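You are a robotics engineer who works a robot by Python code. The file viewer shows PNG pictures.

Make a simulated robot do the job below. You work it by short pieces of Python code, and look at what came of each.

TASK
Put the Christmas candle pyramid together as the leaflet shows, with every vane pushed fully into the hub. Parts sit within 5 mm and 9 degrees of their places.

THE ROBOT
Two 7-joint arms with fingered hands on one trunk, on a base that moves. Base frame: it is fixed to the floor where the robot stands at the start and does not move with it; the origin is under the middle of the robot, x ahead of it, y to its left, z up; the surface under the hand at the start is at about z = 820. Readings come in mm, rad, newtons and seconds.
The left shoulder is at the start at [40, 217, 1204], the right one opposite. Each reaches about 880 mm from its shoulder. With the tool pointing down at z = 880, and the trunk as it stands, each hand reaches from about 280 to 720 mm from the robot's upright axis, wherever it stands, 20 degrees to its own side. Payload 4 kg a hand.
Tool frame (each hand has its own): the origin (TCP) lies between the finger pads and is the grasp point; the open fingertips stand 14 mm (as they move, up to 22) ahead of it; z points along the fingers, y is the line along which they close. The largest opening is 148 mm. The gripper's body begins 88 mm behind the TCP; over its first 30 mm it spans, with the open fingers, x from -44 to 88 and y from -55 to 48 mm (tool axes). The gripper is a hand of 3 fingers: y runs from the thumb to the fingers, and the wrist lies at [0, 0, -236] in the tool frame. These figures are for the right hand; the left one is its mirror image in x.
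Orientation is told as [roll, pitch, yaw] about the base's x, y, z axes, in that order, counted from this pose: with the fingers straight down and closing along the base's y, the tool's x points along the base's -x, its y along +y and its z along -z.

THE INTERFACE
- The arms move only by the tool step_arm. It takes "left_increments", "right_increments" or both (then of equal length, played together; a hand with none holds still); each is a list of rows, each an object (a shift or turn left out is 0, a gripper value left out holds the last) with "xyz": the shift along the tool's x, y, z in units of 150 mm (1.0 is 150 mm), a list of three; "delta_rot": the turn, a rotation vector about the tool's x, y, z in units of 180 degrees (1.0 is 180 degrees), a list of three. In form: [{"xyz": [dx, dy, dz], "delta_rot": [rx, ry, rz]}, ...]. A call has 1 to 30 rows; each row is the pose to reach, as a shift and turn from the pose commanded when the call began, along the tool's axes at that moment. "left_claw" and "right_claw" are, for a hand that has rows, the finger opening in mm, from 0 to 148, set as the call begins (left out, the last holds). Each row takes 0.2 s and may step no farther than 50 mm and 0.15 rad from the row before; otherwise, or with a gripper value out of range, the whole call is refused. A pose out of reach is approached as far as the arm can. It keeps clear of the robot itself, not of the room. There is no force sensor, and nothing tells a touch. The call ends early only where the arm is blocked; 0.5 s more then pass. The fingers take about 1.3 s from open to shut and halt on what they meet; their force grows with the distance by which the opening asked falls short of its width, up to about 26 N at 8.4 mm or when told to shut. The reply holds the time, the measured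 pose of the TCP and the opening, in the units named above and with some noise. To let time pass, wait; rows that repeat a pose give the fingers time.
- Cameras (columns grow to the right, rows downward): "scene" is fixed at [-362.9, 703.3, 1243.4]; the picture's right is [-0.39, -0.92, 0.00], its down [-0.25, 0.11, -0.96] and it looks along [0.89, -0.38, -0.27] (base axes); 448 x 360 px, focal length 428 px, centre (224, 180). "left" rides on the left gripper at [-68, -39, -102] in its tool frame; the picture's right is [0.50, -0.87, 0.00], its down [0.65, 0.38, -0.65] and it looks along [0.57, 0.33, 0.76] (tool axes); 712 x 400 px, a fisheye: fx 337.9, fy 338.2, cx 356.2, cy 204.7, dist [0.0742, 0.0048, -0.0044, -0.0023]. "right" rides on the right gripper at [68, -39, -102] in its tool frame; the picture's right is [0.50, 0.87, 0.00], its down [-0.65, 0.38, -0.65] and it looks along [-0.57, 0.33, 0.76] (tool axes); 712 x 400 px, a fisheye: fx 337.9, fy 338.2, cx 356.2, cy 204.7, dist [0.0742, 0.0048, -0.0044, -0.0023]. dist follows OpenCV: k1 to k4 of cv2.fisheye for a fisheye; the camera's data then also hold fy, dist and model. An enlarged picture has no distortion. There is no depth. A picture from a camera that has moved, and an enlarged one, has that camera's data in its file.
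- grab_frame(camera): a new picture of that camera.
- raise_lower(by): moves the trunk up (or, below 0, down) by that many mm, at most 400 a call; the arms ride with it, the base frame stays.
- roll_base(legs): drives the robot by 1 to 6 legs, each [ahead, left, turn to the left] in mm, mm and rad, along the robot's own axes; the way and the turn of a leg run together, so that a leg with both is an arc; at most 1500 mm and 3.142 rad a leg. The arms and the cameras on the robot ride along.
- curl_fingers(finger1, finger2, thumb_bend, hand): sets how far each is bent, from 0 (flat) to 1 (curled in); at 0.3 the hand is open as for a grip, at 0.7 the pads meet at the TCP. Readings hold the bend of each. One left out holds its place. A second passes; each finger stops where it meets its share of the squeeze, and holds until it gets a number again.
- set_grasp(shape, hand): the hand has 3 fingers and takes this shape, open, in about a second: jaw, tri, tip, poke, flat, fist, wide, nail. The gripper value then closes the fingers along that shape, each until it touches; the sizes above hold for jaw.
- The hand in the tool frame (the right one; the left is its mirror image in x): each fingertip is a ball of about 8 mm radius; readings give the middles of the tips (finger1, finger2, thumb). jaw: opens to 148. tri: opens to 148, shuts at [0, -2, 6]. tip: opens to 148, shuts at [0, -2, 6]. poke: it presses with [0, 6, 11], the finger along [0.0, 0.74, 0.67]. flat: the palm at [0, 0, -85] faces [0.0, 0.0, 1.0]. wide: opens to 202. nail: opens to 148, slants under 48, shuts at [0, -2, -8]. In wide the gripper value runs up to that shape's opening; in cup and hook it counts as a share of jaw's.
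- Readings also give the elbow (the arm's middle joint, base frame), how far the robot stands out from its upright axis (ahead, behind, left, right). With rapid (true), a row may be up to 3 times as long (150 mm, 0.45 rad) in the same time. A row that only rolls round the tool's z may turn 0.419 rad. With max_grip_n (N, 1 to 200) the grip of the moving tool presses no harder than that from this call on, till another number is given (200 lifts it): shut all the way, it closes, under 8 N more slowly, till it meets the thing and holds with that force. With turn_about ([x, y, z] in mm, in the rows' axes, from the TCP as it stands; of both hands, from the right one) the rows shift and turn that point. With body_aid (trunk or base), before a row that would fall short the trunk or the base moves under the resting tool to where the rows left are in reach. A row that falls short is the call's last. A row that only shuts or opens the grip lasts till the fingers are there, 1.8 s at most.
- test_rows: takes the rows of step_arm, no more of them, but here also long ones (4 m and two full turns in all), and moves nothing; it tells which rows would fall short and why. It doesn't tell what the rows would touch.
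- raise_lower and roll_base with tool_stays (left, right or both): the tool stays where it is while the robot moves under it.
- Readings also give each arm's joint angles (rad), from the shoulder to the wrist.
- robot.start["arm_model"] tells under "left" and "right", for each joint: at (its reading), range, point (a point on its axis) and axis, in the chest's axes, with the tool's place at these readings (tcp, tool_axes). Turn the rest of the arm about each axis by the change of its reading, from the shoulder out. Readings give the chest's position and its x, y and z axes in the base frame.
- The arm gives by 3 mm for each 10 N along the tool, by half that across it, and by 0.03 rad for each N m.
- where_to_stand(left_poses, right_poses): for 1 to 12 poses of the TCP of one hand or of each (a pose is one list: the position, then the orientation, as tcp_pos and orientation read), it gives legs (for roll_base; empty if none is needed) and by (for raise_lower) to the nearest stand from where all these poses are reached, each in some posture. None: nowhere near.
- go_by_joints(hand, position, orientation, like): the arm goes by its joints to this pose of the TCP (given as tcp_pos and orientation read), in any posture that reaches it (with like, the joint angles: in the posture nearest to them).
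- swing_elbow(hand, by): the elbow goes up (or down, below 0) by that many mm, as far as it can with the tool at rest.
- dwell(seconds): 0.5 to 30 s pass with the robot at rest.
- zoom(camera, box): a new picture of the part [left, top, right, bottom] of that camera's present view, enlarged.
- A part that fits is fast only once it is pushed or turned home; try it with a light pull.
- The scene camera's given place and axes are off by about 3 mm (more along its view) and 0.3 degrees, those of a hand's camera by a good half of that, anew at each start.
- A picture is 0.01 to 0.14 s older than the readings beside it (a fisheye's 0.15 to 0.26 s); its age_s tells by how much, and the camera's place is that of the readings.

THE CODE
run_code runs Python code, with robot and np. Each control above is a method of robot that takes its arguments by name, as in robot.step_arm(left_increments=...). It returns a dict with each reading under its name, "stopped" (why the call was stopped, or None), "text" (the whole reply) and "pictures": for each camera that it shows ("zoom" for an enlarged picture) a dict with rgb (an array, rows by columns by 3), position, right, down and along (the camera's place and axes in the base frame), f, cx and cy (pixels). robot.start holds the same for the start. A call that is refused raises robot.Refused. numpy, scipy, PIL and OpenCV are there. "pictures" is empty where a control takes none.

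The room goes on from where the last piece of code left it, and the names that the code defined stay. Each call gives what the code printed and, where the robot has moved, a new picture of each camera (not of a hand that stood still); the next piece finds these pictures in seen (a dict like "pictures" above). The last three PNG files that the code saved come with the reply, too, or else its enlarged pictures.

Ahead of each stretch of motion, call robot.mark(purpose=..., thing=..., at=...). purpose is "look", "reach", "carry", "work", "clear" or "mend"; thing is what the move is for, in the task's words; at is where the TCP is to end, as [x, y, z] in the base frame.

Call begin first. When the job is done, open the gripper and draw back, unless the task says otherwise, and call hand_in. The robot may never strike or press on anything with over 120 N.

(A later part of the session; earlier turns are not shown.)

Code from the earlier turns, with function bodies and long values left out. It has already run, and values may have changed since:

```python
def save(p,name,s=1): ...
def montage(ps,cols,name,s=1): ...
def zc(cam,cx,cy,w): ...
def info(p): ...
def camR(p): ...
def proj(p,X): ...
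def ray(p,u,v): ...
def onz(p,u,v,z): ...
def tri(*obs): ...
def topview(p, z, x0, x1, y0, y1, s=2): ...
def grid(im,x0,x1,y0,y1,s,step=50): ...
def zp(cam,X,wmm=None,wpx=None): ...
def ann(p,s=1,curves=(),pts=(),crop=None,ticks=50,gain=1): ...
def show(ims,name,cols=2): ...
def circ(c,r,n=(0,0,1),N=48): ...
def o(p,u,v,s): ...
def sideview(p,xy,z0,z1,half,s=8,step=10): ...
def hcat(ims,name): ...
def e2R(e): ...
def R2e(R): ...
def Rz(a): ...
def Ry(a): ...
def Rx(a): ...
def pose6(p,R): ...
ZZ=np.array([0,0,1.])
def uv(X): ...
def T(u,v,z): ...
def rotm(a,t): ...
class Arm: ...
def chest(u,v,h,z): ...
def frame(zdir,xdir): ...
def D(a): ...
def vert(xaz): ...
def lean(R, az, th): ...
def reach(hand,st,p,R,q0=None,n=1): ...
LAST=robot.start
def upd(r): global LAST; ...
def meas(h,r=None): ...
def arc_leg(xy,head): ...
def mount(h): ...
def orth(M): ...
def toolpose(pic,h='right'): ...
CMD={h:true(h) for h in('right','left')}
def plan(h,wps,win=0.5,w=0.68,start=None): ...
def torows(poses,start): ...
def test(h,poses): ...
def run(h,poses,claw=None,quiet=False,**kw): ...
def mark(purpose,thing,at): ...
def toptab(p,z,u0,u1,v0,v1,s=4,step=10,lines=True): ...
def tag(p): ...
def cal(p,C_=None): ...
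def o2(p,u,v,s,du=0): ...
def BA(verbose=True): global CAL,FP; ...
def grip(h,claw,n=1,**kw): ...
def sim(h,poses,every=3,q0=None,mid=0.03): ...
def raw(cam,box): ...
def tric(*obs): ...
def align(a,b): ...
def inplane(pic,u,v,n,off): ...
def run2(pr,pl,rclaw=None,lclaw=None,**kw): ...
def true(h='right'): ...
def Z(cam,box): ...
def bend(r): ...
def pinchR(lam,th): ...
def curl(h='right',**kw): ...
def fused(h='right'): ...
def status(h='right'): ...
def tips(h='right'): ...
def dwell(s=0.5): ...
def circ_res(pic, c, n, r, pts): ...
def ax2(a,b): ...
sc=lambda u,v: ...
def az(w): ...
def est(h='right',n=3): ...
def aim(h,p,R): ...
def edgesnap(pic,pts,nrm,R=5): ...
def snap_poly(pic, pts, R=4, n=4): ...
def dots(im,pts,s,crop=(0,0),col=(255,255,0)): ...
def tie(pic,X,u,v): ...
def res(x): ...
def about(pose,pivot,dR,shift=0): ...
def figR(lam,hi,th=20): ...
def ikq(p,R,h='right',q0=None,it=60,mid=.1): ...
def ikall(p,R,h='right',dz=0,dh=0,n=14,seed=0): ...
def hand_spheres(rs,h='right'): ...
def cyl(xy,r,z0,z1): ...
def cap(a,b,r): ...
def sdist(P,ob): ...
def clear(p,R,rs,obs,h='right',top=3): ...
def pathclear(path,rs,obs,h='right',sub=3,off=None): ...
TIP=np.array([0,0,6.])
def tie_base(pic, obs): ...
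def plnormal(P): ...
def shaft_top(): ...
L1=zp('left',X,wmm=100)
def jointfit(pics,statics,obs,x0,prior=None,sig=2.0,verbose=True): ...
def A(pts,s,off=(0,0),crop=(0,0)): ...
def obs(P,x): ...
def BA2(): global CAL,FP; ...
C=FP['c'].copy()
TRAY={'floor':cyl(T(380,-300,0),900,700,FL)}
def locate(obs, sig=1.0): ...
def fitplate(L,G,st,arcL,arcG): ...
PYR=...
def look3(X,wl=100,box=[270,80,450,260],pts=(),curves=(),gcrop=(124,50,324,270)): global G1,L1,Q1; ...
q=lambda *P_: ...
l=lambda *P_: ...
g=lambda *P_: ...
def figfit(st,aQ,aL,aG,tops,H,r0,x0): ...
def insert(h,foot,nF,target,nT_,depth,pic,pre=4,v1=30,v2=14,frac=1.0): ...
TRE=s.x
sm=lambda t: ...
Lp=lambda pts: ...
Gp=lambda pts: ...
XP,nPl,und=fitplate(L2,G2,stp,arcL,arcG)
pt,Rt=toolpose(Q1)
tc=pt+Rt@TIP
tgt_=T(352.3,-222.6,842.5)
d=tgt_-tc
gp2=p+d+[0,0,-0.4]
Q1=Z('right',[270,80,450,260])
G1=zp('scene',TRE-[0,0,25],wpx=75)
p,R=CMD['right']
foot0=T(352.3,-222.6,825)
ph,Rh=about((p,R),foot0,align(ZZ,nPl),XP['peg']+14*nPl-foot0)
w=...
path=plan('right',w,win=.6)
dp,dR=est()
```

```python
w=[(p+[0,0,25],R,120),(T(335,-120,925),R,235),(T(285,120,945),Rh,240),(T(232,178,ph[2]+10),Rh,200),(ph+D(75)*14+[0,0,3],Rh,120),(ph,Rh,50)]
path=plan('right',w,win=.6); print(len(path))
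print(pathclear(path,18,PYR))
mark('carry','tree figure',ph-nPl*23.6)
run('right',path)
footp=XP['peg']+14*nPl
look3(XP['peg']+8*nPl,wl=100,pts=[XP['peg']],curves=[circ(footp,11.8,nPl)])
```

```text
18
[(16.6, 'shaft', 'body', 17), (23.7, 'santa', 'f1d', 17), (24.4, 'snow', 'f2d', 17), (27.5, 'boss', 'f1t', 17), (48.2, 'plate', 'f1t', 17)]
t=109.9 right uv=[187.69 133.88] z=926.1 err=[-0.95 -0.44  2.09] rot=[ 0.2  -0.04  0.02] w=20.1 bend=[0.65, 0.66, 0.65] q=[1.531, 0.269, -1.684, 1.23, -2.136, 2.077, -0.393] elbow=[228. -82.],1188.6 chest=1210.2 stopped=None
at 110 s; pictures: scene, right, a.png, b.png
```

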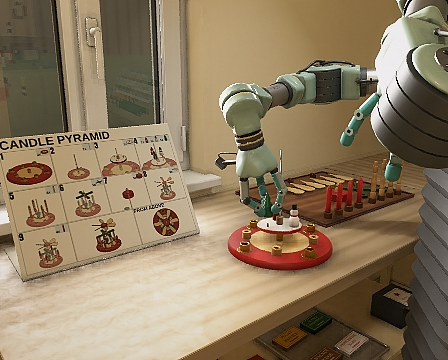

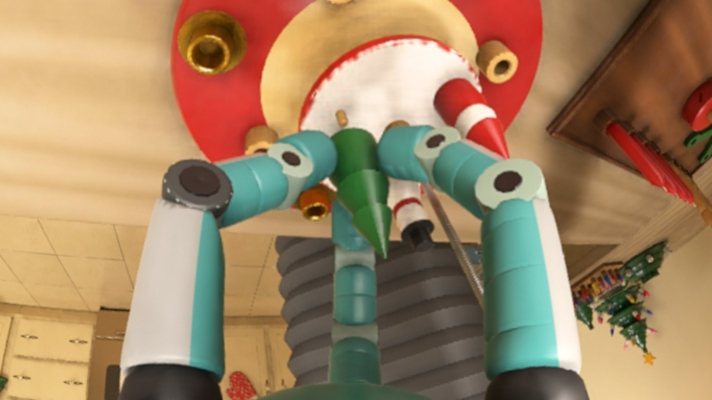

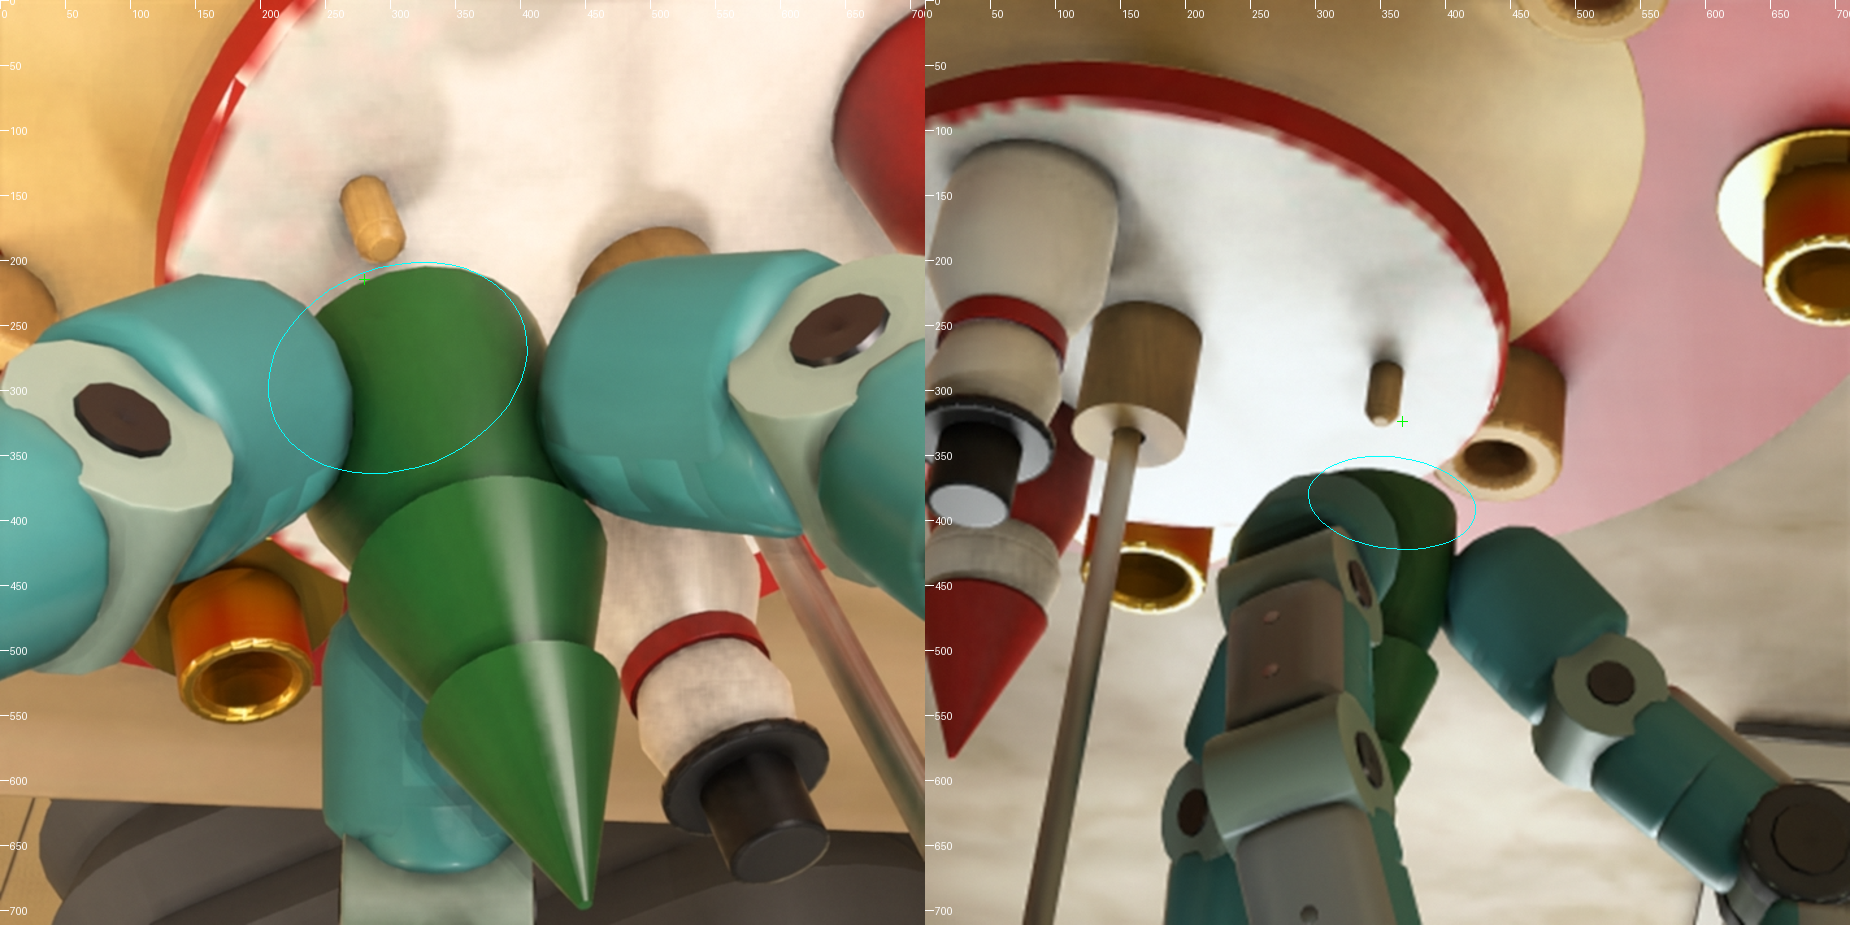

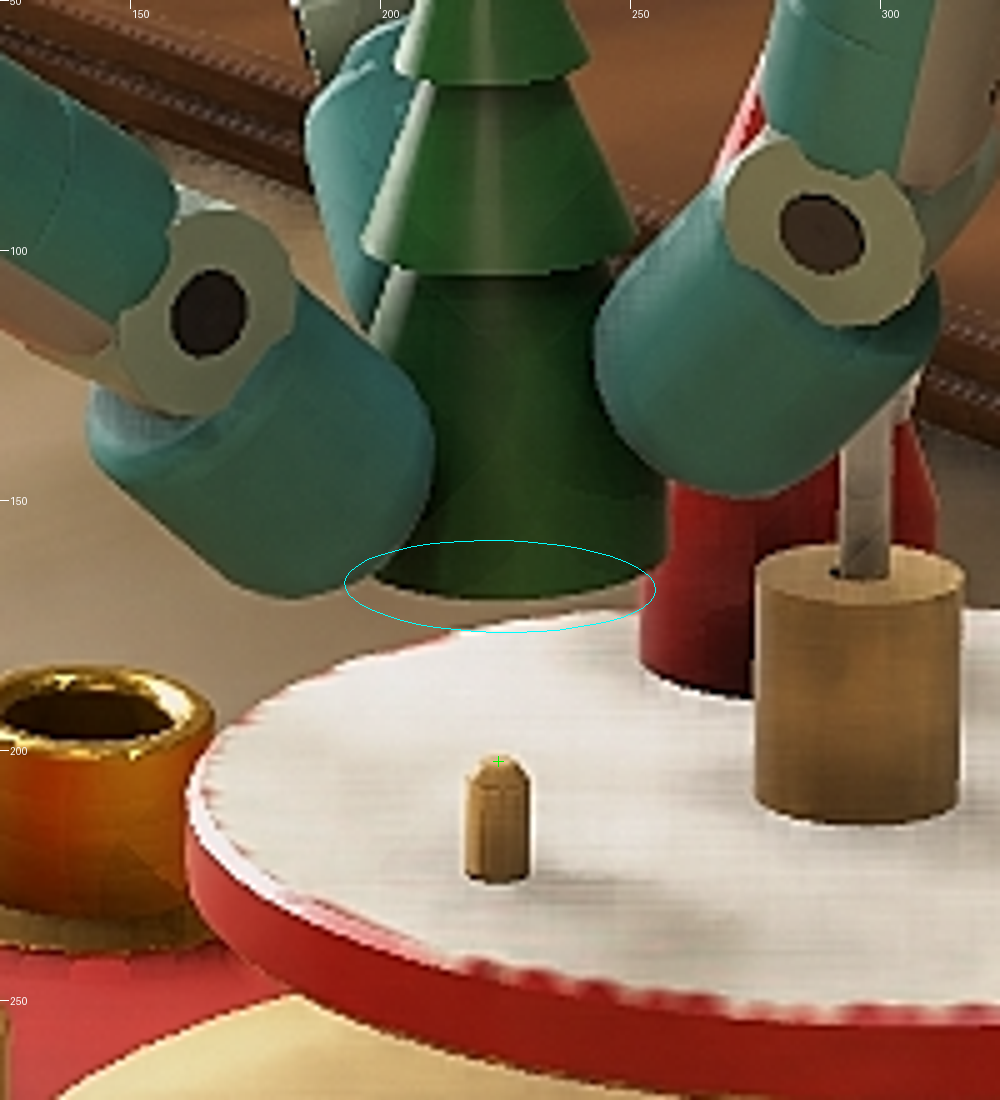

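```python
st={'peg':[(0,*q(380,247)),(1,*l(1381,421)),(2,*g(498,760))]}
aQ=snap_poly(Q1,q((318,313),(345,289),(385,272),(430,266),(475,273),(510,293),(535,325)),R=3)
aL=snap_poly(L1,l((1345,470),(1370,468),(1400,472),(1430,486),(1450,508)),R=3)
aG=np.r_[snap_poly(G1,g((385,580),(430,593),(480,600),(540,598),(600,590),(645,575)),R=2),g((668,553))[None] if np.ndim(g((668,553)))==1 else g((668,553))]
ann(cal(G1),6,crop=(170,0,280,110)).save('b.png')
```

```text
at 110 s; pictures: b.png
```

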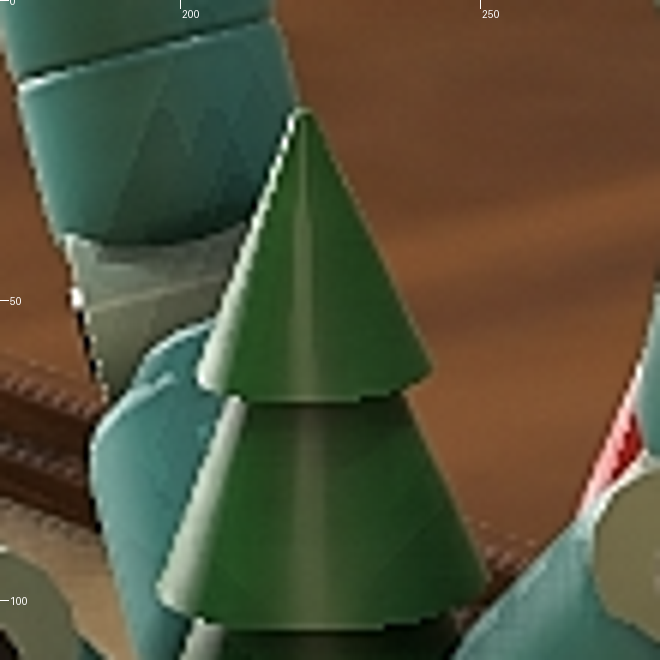

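```python
tops=[(0,q(585,905)),(2,A((303,109),6,crop=(170,0)))]
P,X,x,nF=figfit(st,aQ,aL,aG,tops,57.2,11.8,footp)
show([ann(P[0],1.3,pts=[X['peg'],x[:3]+nF*x[6]],curves=[circ(x[:3],x[5],nF)]),ann(P[1],1.3,pts=[X['peg']],curves=[circ(x[:3],x[5],nF)])],'a.png')
ann(P[2],4,pts=[X['peg'],x[:3]+nF*x[6]],curves=[circ(x[:3],x[5],nF)],crop=(140,0,310,240)).save('b.png')
```

```text
rms 0.42 max 1.9 shifts [ 0.68 -1.28  0.24  0.27  0.6  -0.17 -0.99  0.59 -0.07]
[443.6  247.41 903.82   0.06   0.05  11.86  56.26] lat [-2.14 -0.33  0.12] gap 17.4 tilt [ 3.56 -0.31 -0.21]
at 110 s; pictures: a.png, b.png
```

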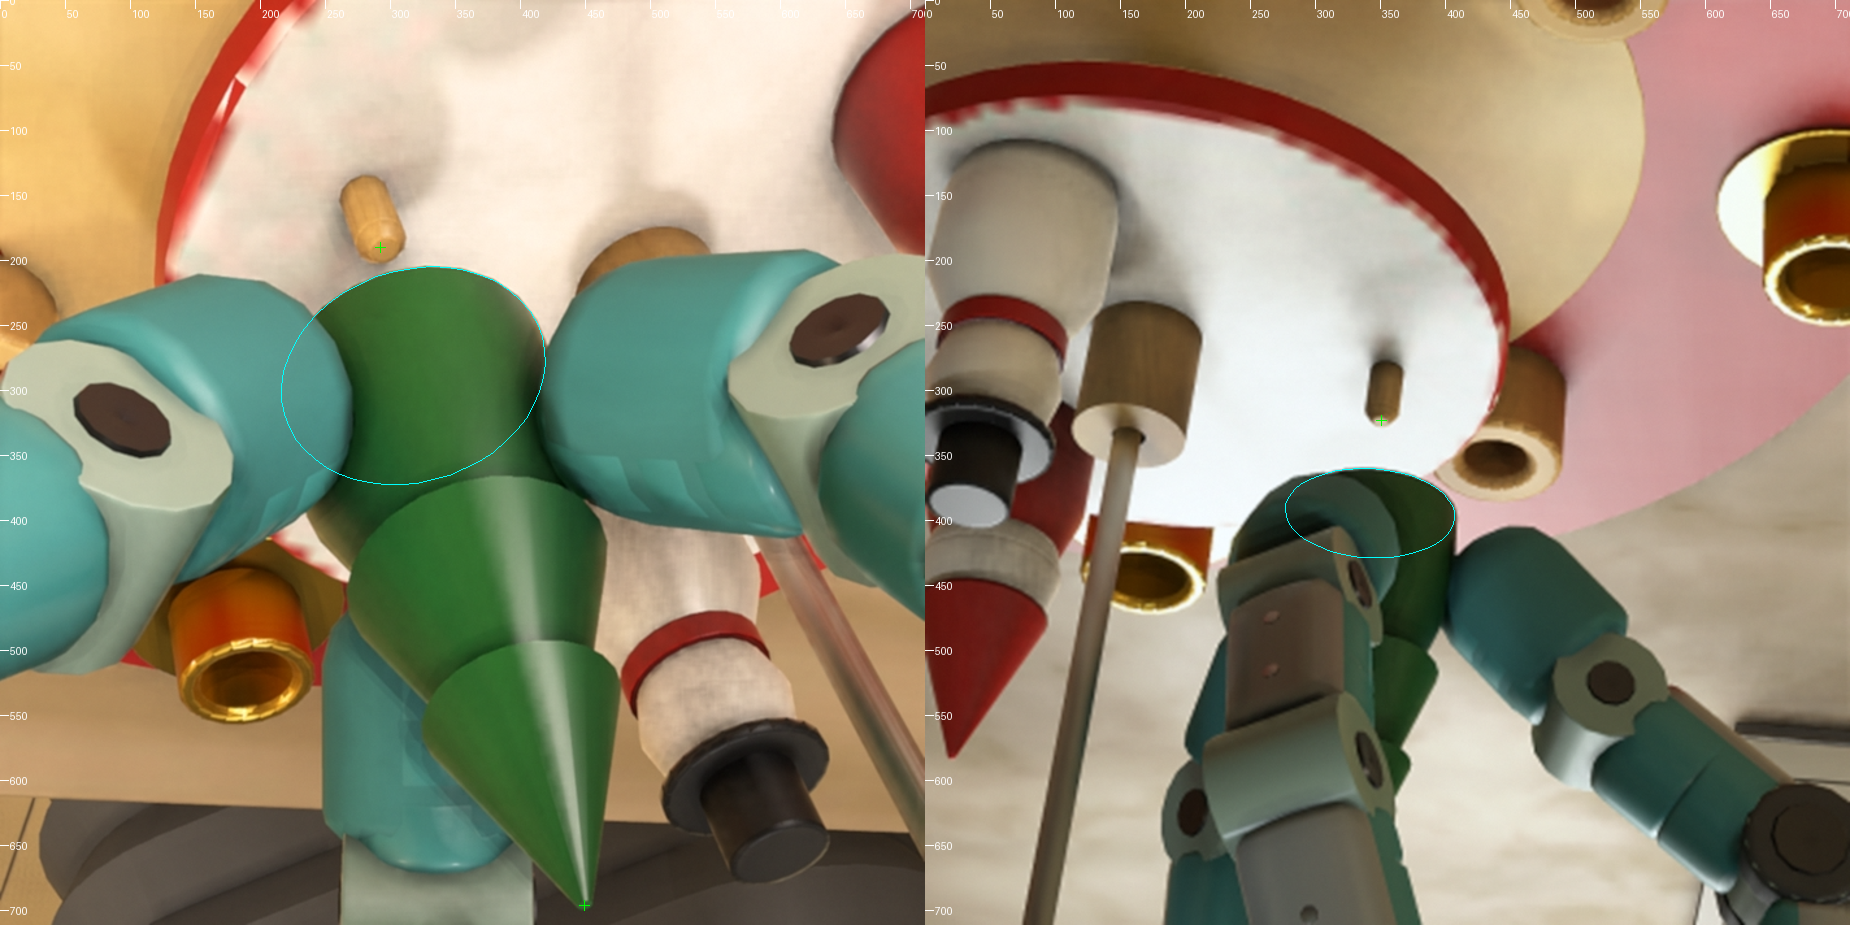

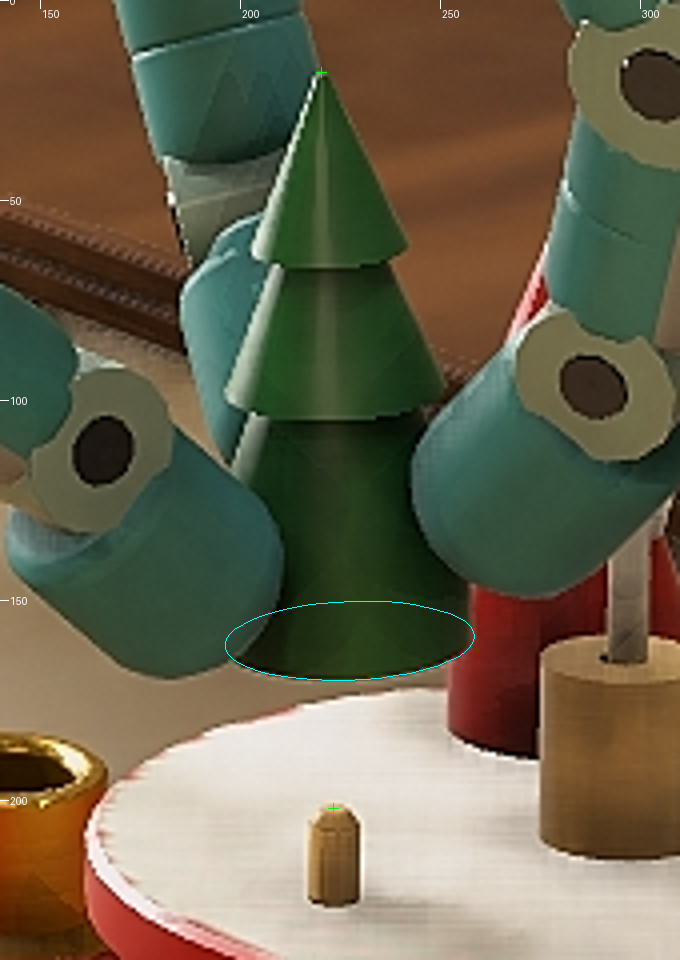

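```python
P[0]['raw']=Q1
path=insert('right',x[:3],nF,X['peg'],nPl,9.6,P[0],frac=1.0)
pc=pathclear(path,18,PYR); print(len(path),pc)
assert min(c[0] for c in pc if c[1]=='shaft')>5
run('right',path)
look3(XP['peg']+8*nPl,wl=100,pts=[XP['peg']])
```

```text
10 [(9.3, 'shaft', 'body', 3), (13.5, 'boss', 'f2t', 9), (19.3, 'santa', 'f1m', 8), (20.7, 'snow', 'f2m', 7), (27.4, 'plate', 'f2t', 9)]
t=112.4 right uv=[188.67 133.1 ] z=899.2 err=[-0.3  -0.21  2.05] rot=[ 0.17 -0.09 -0.04] w=20.2 bend=[0.65, 0.66, 0.65] q=[1.47, 0.309, -1.653, 1.3, -2.176, 1.986, -0.304] elbow=[235. -96.],1172.2 chest=1210.2 stopped=None
at 112 s; pictures: scene, right, a.png, b.png
```

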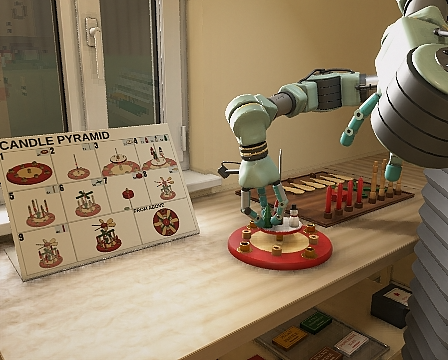

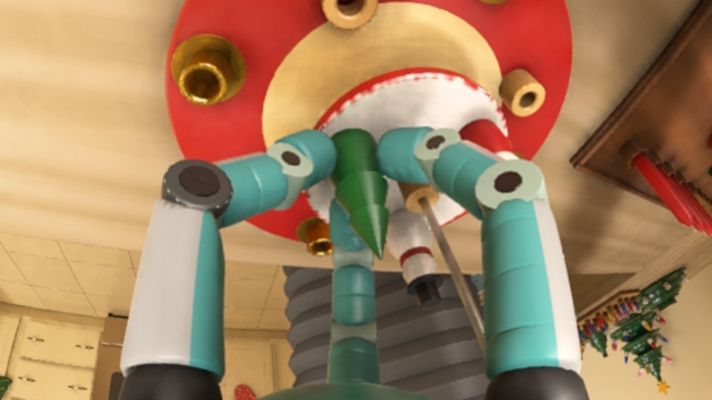

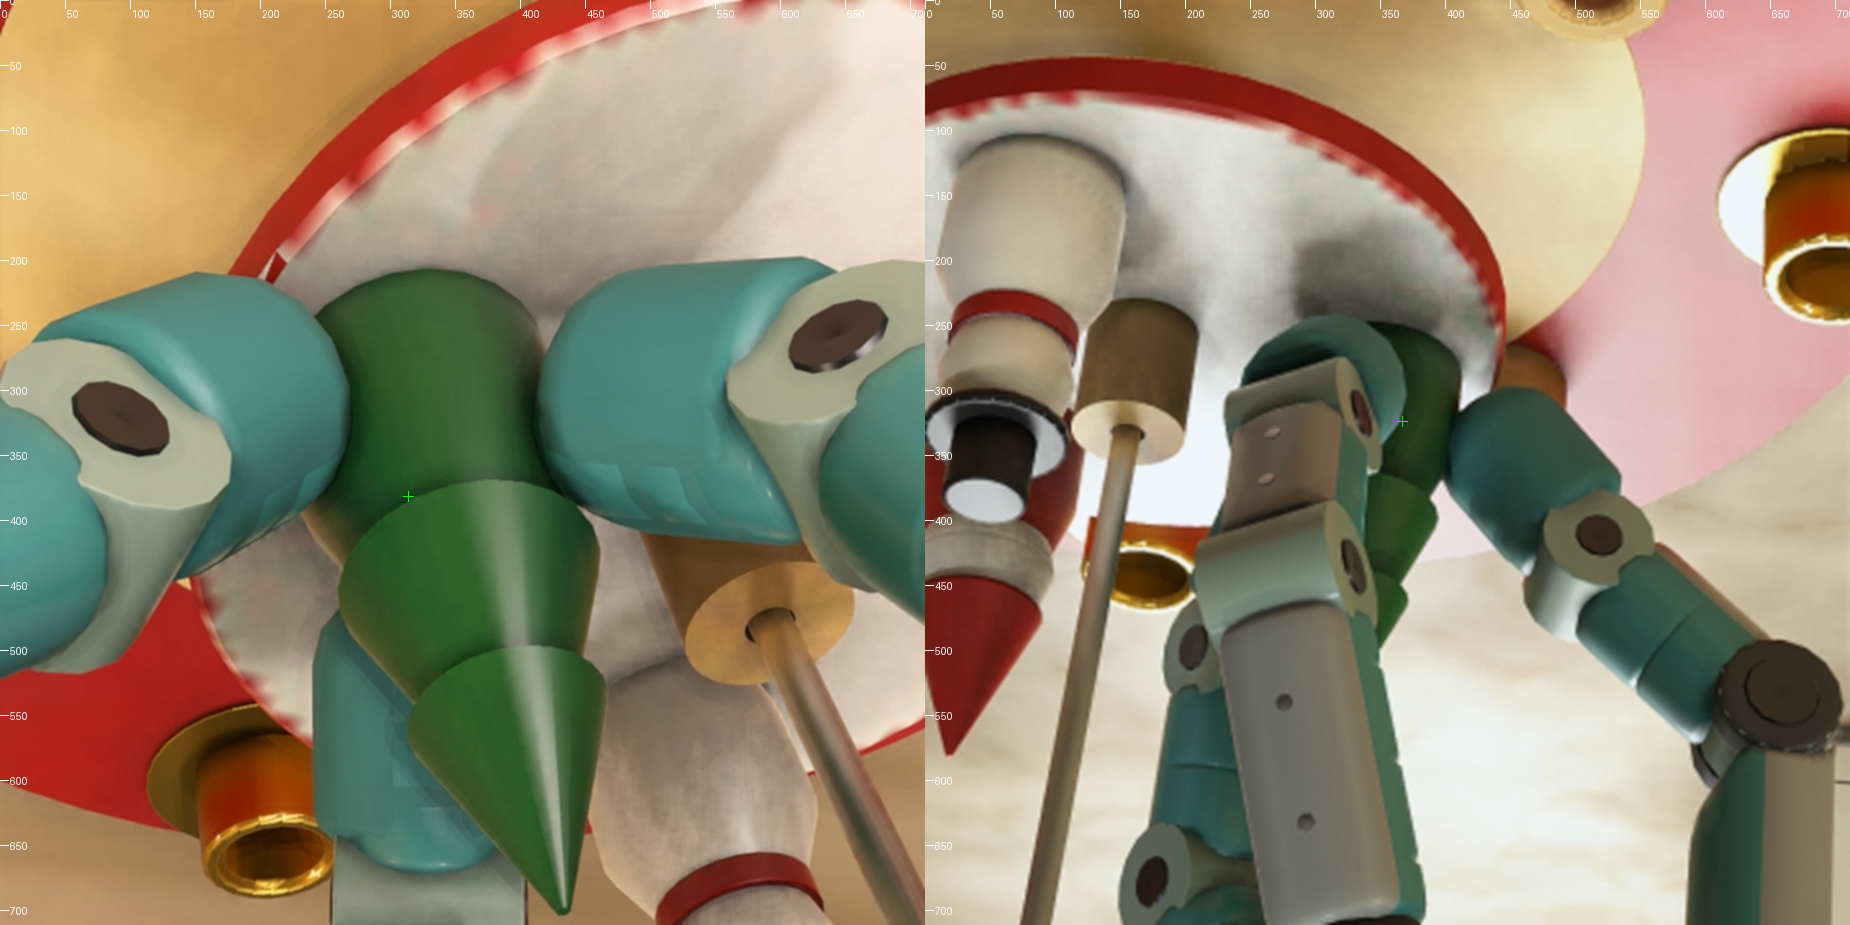

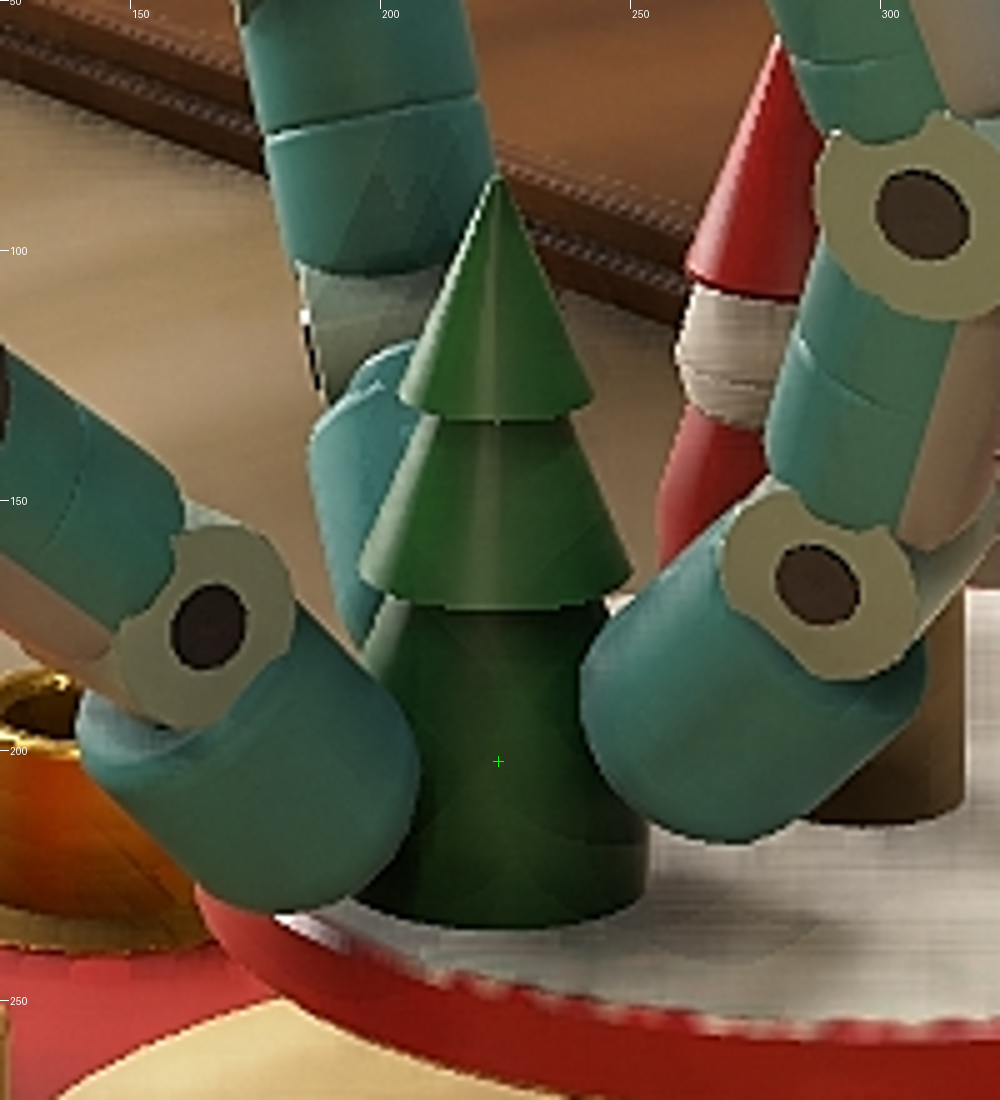

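```python
for k in FP:
    if 'post' in k: print(k,uv(FP[k]),FP[k][2])
PYR['tree']=cap(XP['peg']-nPl*2,XP['peg']+nPl*25,11); PYR['treetip']=cap(XP['peg']+nPl*25,XP['peg']+nPl*44,5)
p,R=CMD['right']
ERR=np.array([-1.4,-1.2,1.0])
def postpose(k,xaz): 
    X=FP['post%d'%k].copy(); X[2]=938; return X-ERR,vert(xaz)
pg,Rg=postpose(0,360)
Rv=vert(360)
w=[(p+[0,0,.5],R,2.5),(p+nPl*30+D(82)*1,R,110),(p+nPl*56+D(70)*5,R,150),(T(255,150,975),R,220),(T(290,60,990),Rv,240),(T(262,-250,995),Rv,240),(pg+[0,0,42],Rv,200),(pg+[0,0,20],Rv,110),(pg,Rv,60)]
path=plan('right',w,win=.5); print(len(path))
print(pathclear(path[2:],24,{k:v for k,v in PYR.items()})); print(pathclear(path,24,TRAY))
sim('right',path,3); 
print([round(np.linalg.norm(a[0]-b[0]),0) for a,b in zip([CMD['right']]+path[:-1],path)])
true('left');G1=zp('scene',T(232,-418,890),wpx=75); L1=zp('left',T(232,-418,890),wmm=220)
show([ann(cal(G1),2),ann(cal(L1),1.3)],'a.png')
```

```text
post0 [ 232.27 -347.95] 955.8246127695394
post1 [ 232.53 -394.74] 955.7952908427773
post2 [ 232.44 -441.43] 955.9695596932537
post3 [ 232.34 -488.12] 956.1438285437301
21
[(0.8, 'treetip', 'f2t', 2), (1.9, 'tree', 'f2t', 1), (9.9, 'shaft', 'body', 0), (16.4, 'boss', 'f2t', 0), (17.8, 'santa', 'f1m', 0)]
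[(4.1, 'post0', 'f2t', 17), (23.2, 'post1', 'f2d', 18), (30.0, 'cand3', 'thd', 20), (32.3, 'wick3', 'thd', 20), (54.0, 'floor', 'tht', 0)]
0 [189. 133.] 897.0 [ 1.47  0.3  -1.67  1.26 -2.16  1.97 -0.32] e 0.0 elb [230. -92.] 1171.0 wr [206. 183.] 1127.0
3 [197. 136.] 938.0 [ 1.56  0.3  -1.7   1.25 -2.1   2.   -0.36] e 0.0 elb [232. -91.] 1204.0 wr [214. 186.] 1168.0
6 [272. 104.] 982.0 [ 1.66  0.47 -1.72  1.3  -2.06  1.94 -0.52] e 0.0 elb [ 261. -148.] 1237.0 wr [279. 130.] 1216.0
9 [281. -34.] 992.0 [ 1.7   0.93 -1.7   1.85 -2.09  1.85 -0.45] e 0.0 elb [ 289. -313.] 1238.0 wr [281. -34.] 1227.0
12 [ 269. -178.] 994.0 [ 1.77  1.34 -1.74  2.17 -2.13  1.9  -0.57] e 0.0 elb [ 251. -456.] 1229.0 wr [ 268. -178.] 1230.0
15 [ 246. -306.] 986.0 [ 1.79  1.75 -1.72  2.32 -2.22  2.02 -0.88] e 0.0 elb [ 161. -571.] 1200.0 wr [ 246. -306.] 1221.0
18 [ 234. -347.] 947.0 [ 1.7   1.89 -1.78  2.34 -2.25  1.87 -0.91] e 0.0 elb [ 119. -601.] 1194.0 wr [ 234. -347.] 1183.0
20 [ 234. -347.] 937.0 [ 1.67  1.88 -1.79  2.34 -2.25  1.81 -0.88] e 0.0 elb [ 120. -601.] 1197.0 wr [ 234. -347.] 1173.0
[np.float64(0.0), np.float64(5.0), np.float64(14.0), np.float64(23.0), np.float64(30.0), np.float64(33.0), np.float64(38.0), np.float64(46.0), np.float64(47.0), np.float64(48.0), np.float64(48.0), np.float64(48.0), np.float64(48.0), np.float64(47.0), np.float64(44.0), np.float64(40.0), np.float64(30.0), np.float64(19.0), np.float64(14.0), np.float64(7.0), np.float64(3.0)]
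at 112 s; pictures: a.png
```

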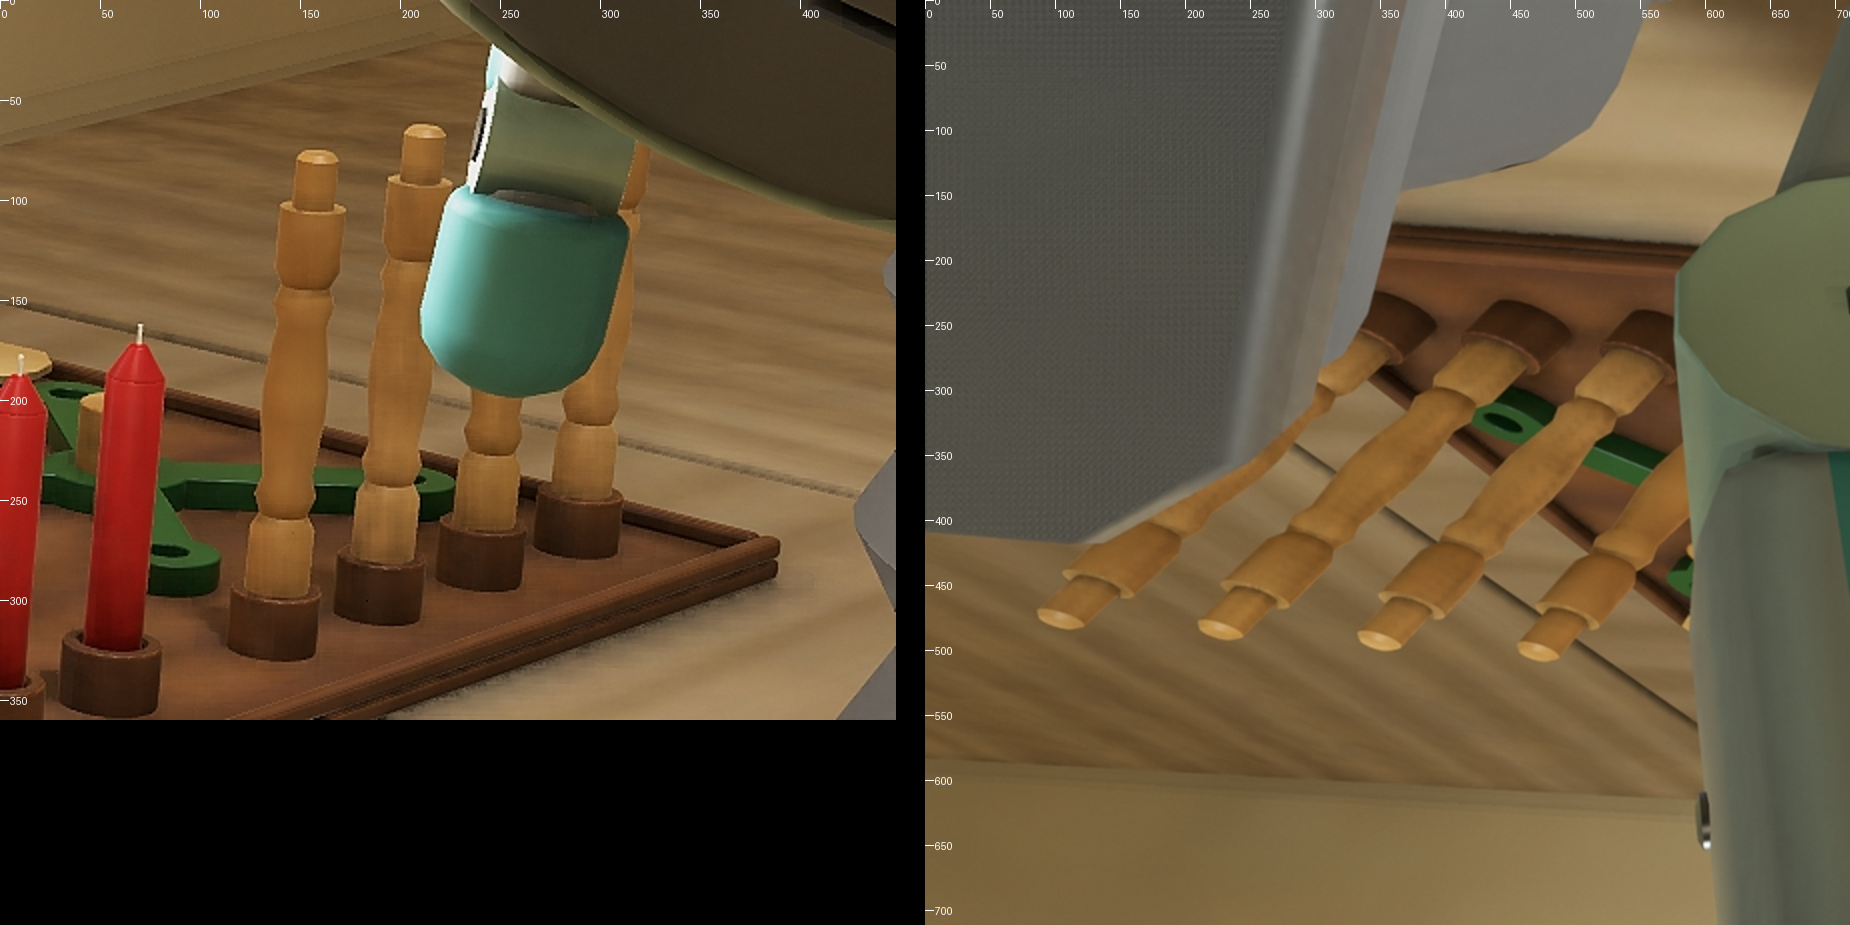

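```python
PYR['tree']=cap(XP['peg']-nPl*2,XP['peg']+nPl*12,11); PYR['tree2']=cap(XP['peg']+nPl*12,XP['peg']+nPl*27,9.5); PYR['treetip']=cap(XP['peg']+nPl*30,XP['peg']+nPl*45,4)
w=[(p+[0,0,.5],R,1.6),(p+nPl*25+D(82)*.5,R,90),(p+nPl*66+D(70)*2,R,140),(T(255,150,985),R,220),(T(290,60,992),Rv,240),(T(255,-270,1000),Rv,240),(pg+[0,0,52],Rv,200),(pg+[0,0,20],Rv,110),(pg,Rv,60)]
path=plan('right',w,win=.45); print(len(path))
pc=pathclear(path[2:],24,PYR); pc2=pathclear(path,24,TRAY); print(pc,pc2)
assert pc[0][0]>1.5 and pc2[0][0]>5
mark('clear','tree figure',path[6][0])
```

```text
23
[(2.9, 'tree', 'tht', 0), (4.1, 'tree2', 'f2t', 1), (7.9, 'treetip', 'f2t', 2), (9.6, 'shaft', 'body', 0), (15.0, 'boss', 'f2t', 0)] [(6.5, 'post0', 'f2t', 20), (23.2, 'post1', 'f2d', 20), (30.0, 'cand3', 'thd', 22), (32.3, 'wick3', 'thd', 22), (54.0, 'floor', 'tht', 0)]
at 112 s; pictures: none, as the robot has not moved
```

```python
w=[(p+[0,0,.5],R,1.6),(p+nPl*25+D(82)*.5,R,90),(p+nPl*60+D(70)*2,R,150)]
path=plan('right',w,win=.3); print(len(path),pathclear(path[2:],24,PYR)[:3])
mark('clear','tree figure',path[-1][0])
run('right',path,claw=32,quiet=True)
w=[(T(255,150,985),R,220),(T(290,60,992),Rv,240),(T(255,-270,1000),Rv,240),(pg+[0,0,52],Rv,200),(pg+[0,0,20],Rv,110),(pg,Rv,60)]
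path=plan('right',w,win=.45); print(len(path),pathclear(path,24,PYR)[:3],pathclear(path,24,TRAY)[:2])
mark('reach','first post',pg)
run('right',path)
true('left'); Q1=Z('right',[270,80,450,260]); G1=zp('scene',FP['post0']-[0,0,50],wpx=75); G2=zp('scene',C+[0,0,40],wpx=75); L2=zp('left',C+[0,0,40],wmm=150)
pt,Rt=fused(); tc=pt+Rt@TIP; print('tips centre',uv(tc),tc[2],'post',uv(FP['post0']))
show([ann(cal(Q1),1.3,pts=[FP['post0'],tc],curves=[circ(FP['post0']-[0,0,14],8)]),ann(cal(G1),2,pts=[FP['post0'],tc]),ann(cal(G2),2),ann(cal(L2),1.3)],'a.png')
```

```text
6 [(2.9, 'tree', 'tht', 0), (4.2, 'tree2', 'f2t', 1), (9.3, 'treetip', 'f2t', 2)]
18 [(14.0, 'shaft', 'body', 0), (16.7, 'treetip', 'f2t', 0), (24.4, 'tree2', 'tht', 0)] [(6.5, 'post0', 'f2t', 15), (23.2, 'post1', 'f2d', 15)]
t=119.7 right uv=[ 231.82 -347.56] z=937.8 err=[-1.93 -0.94  0.8 ] rot=[0.25 0.23 0.08] w=32.4 bend=[0.62, 0.61, 0.61] q=[1.644, 1.895, -1.73, 2.36, -2.229, 1.84, -0.894] elbow=[ 119. -605.],1191.3 chest=1201.0 stopped=None
tips centre [ 231.8  -347.53] 931.8009597074812 post [ 232.27 -347.95]
at 120 s; pictures: scene, right, a.png
```

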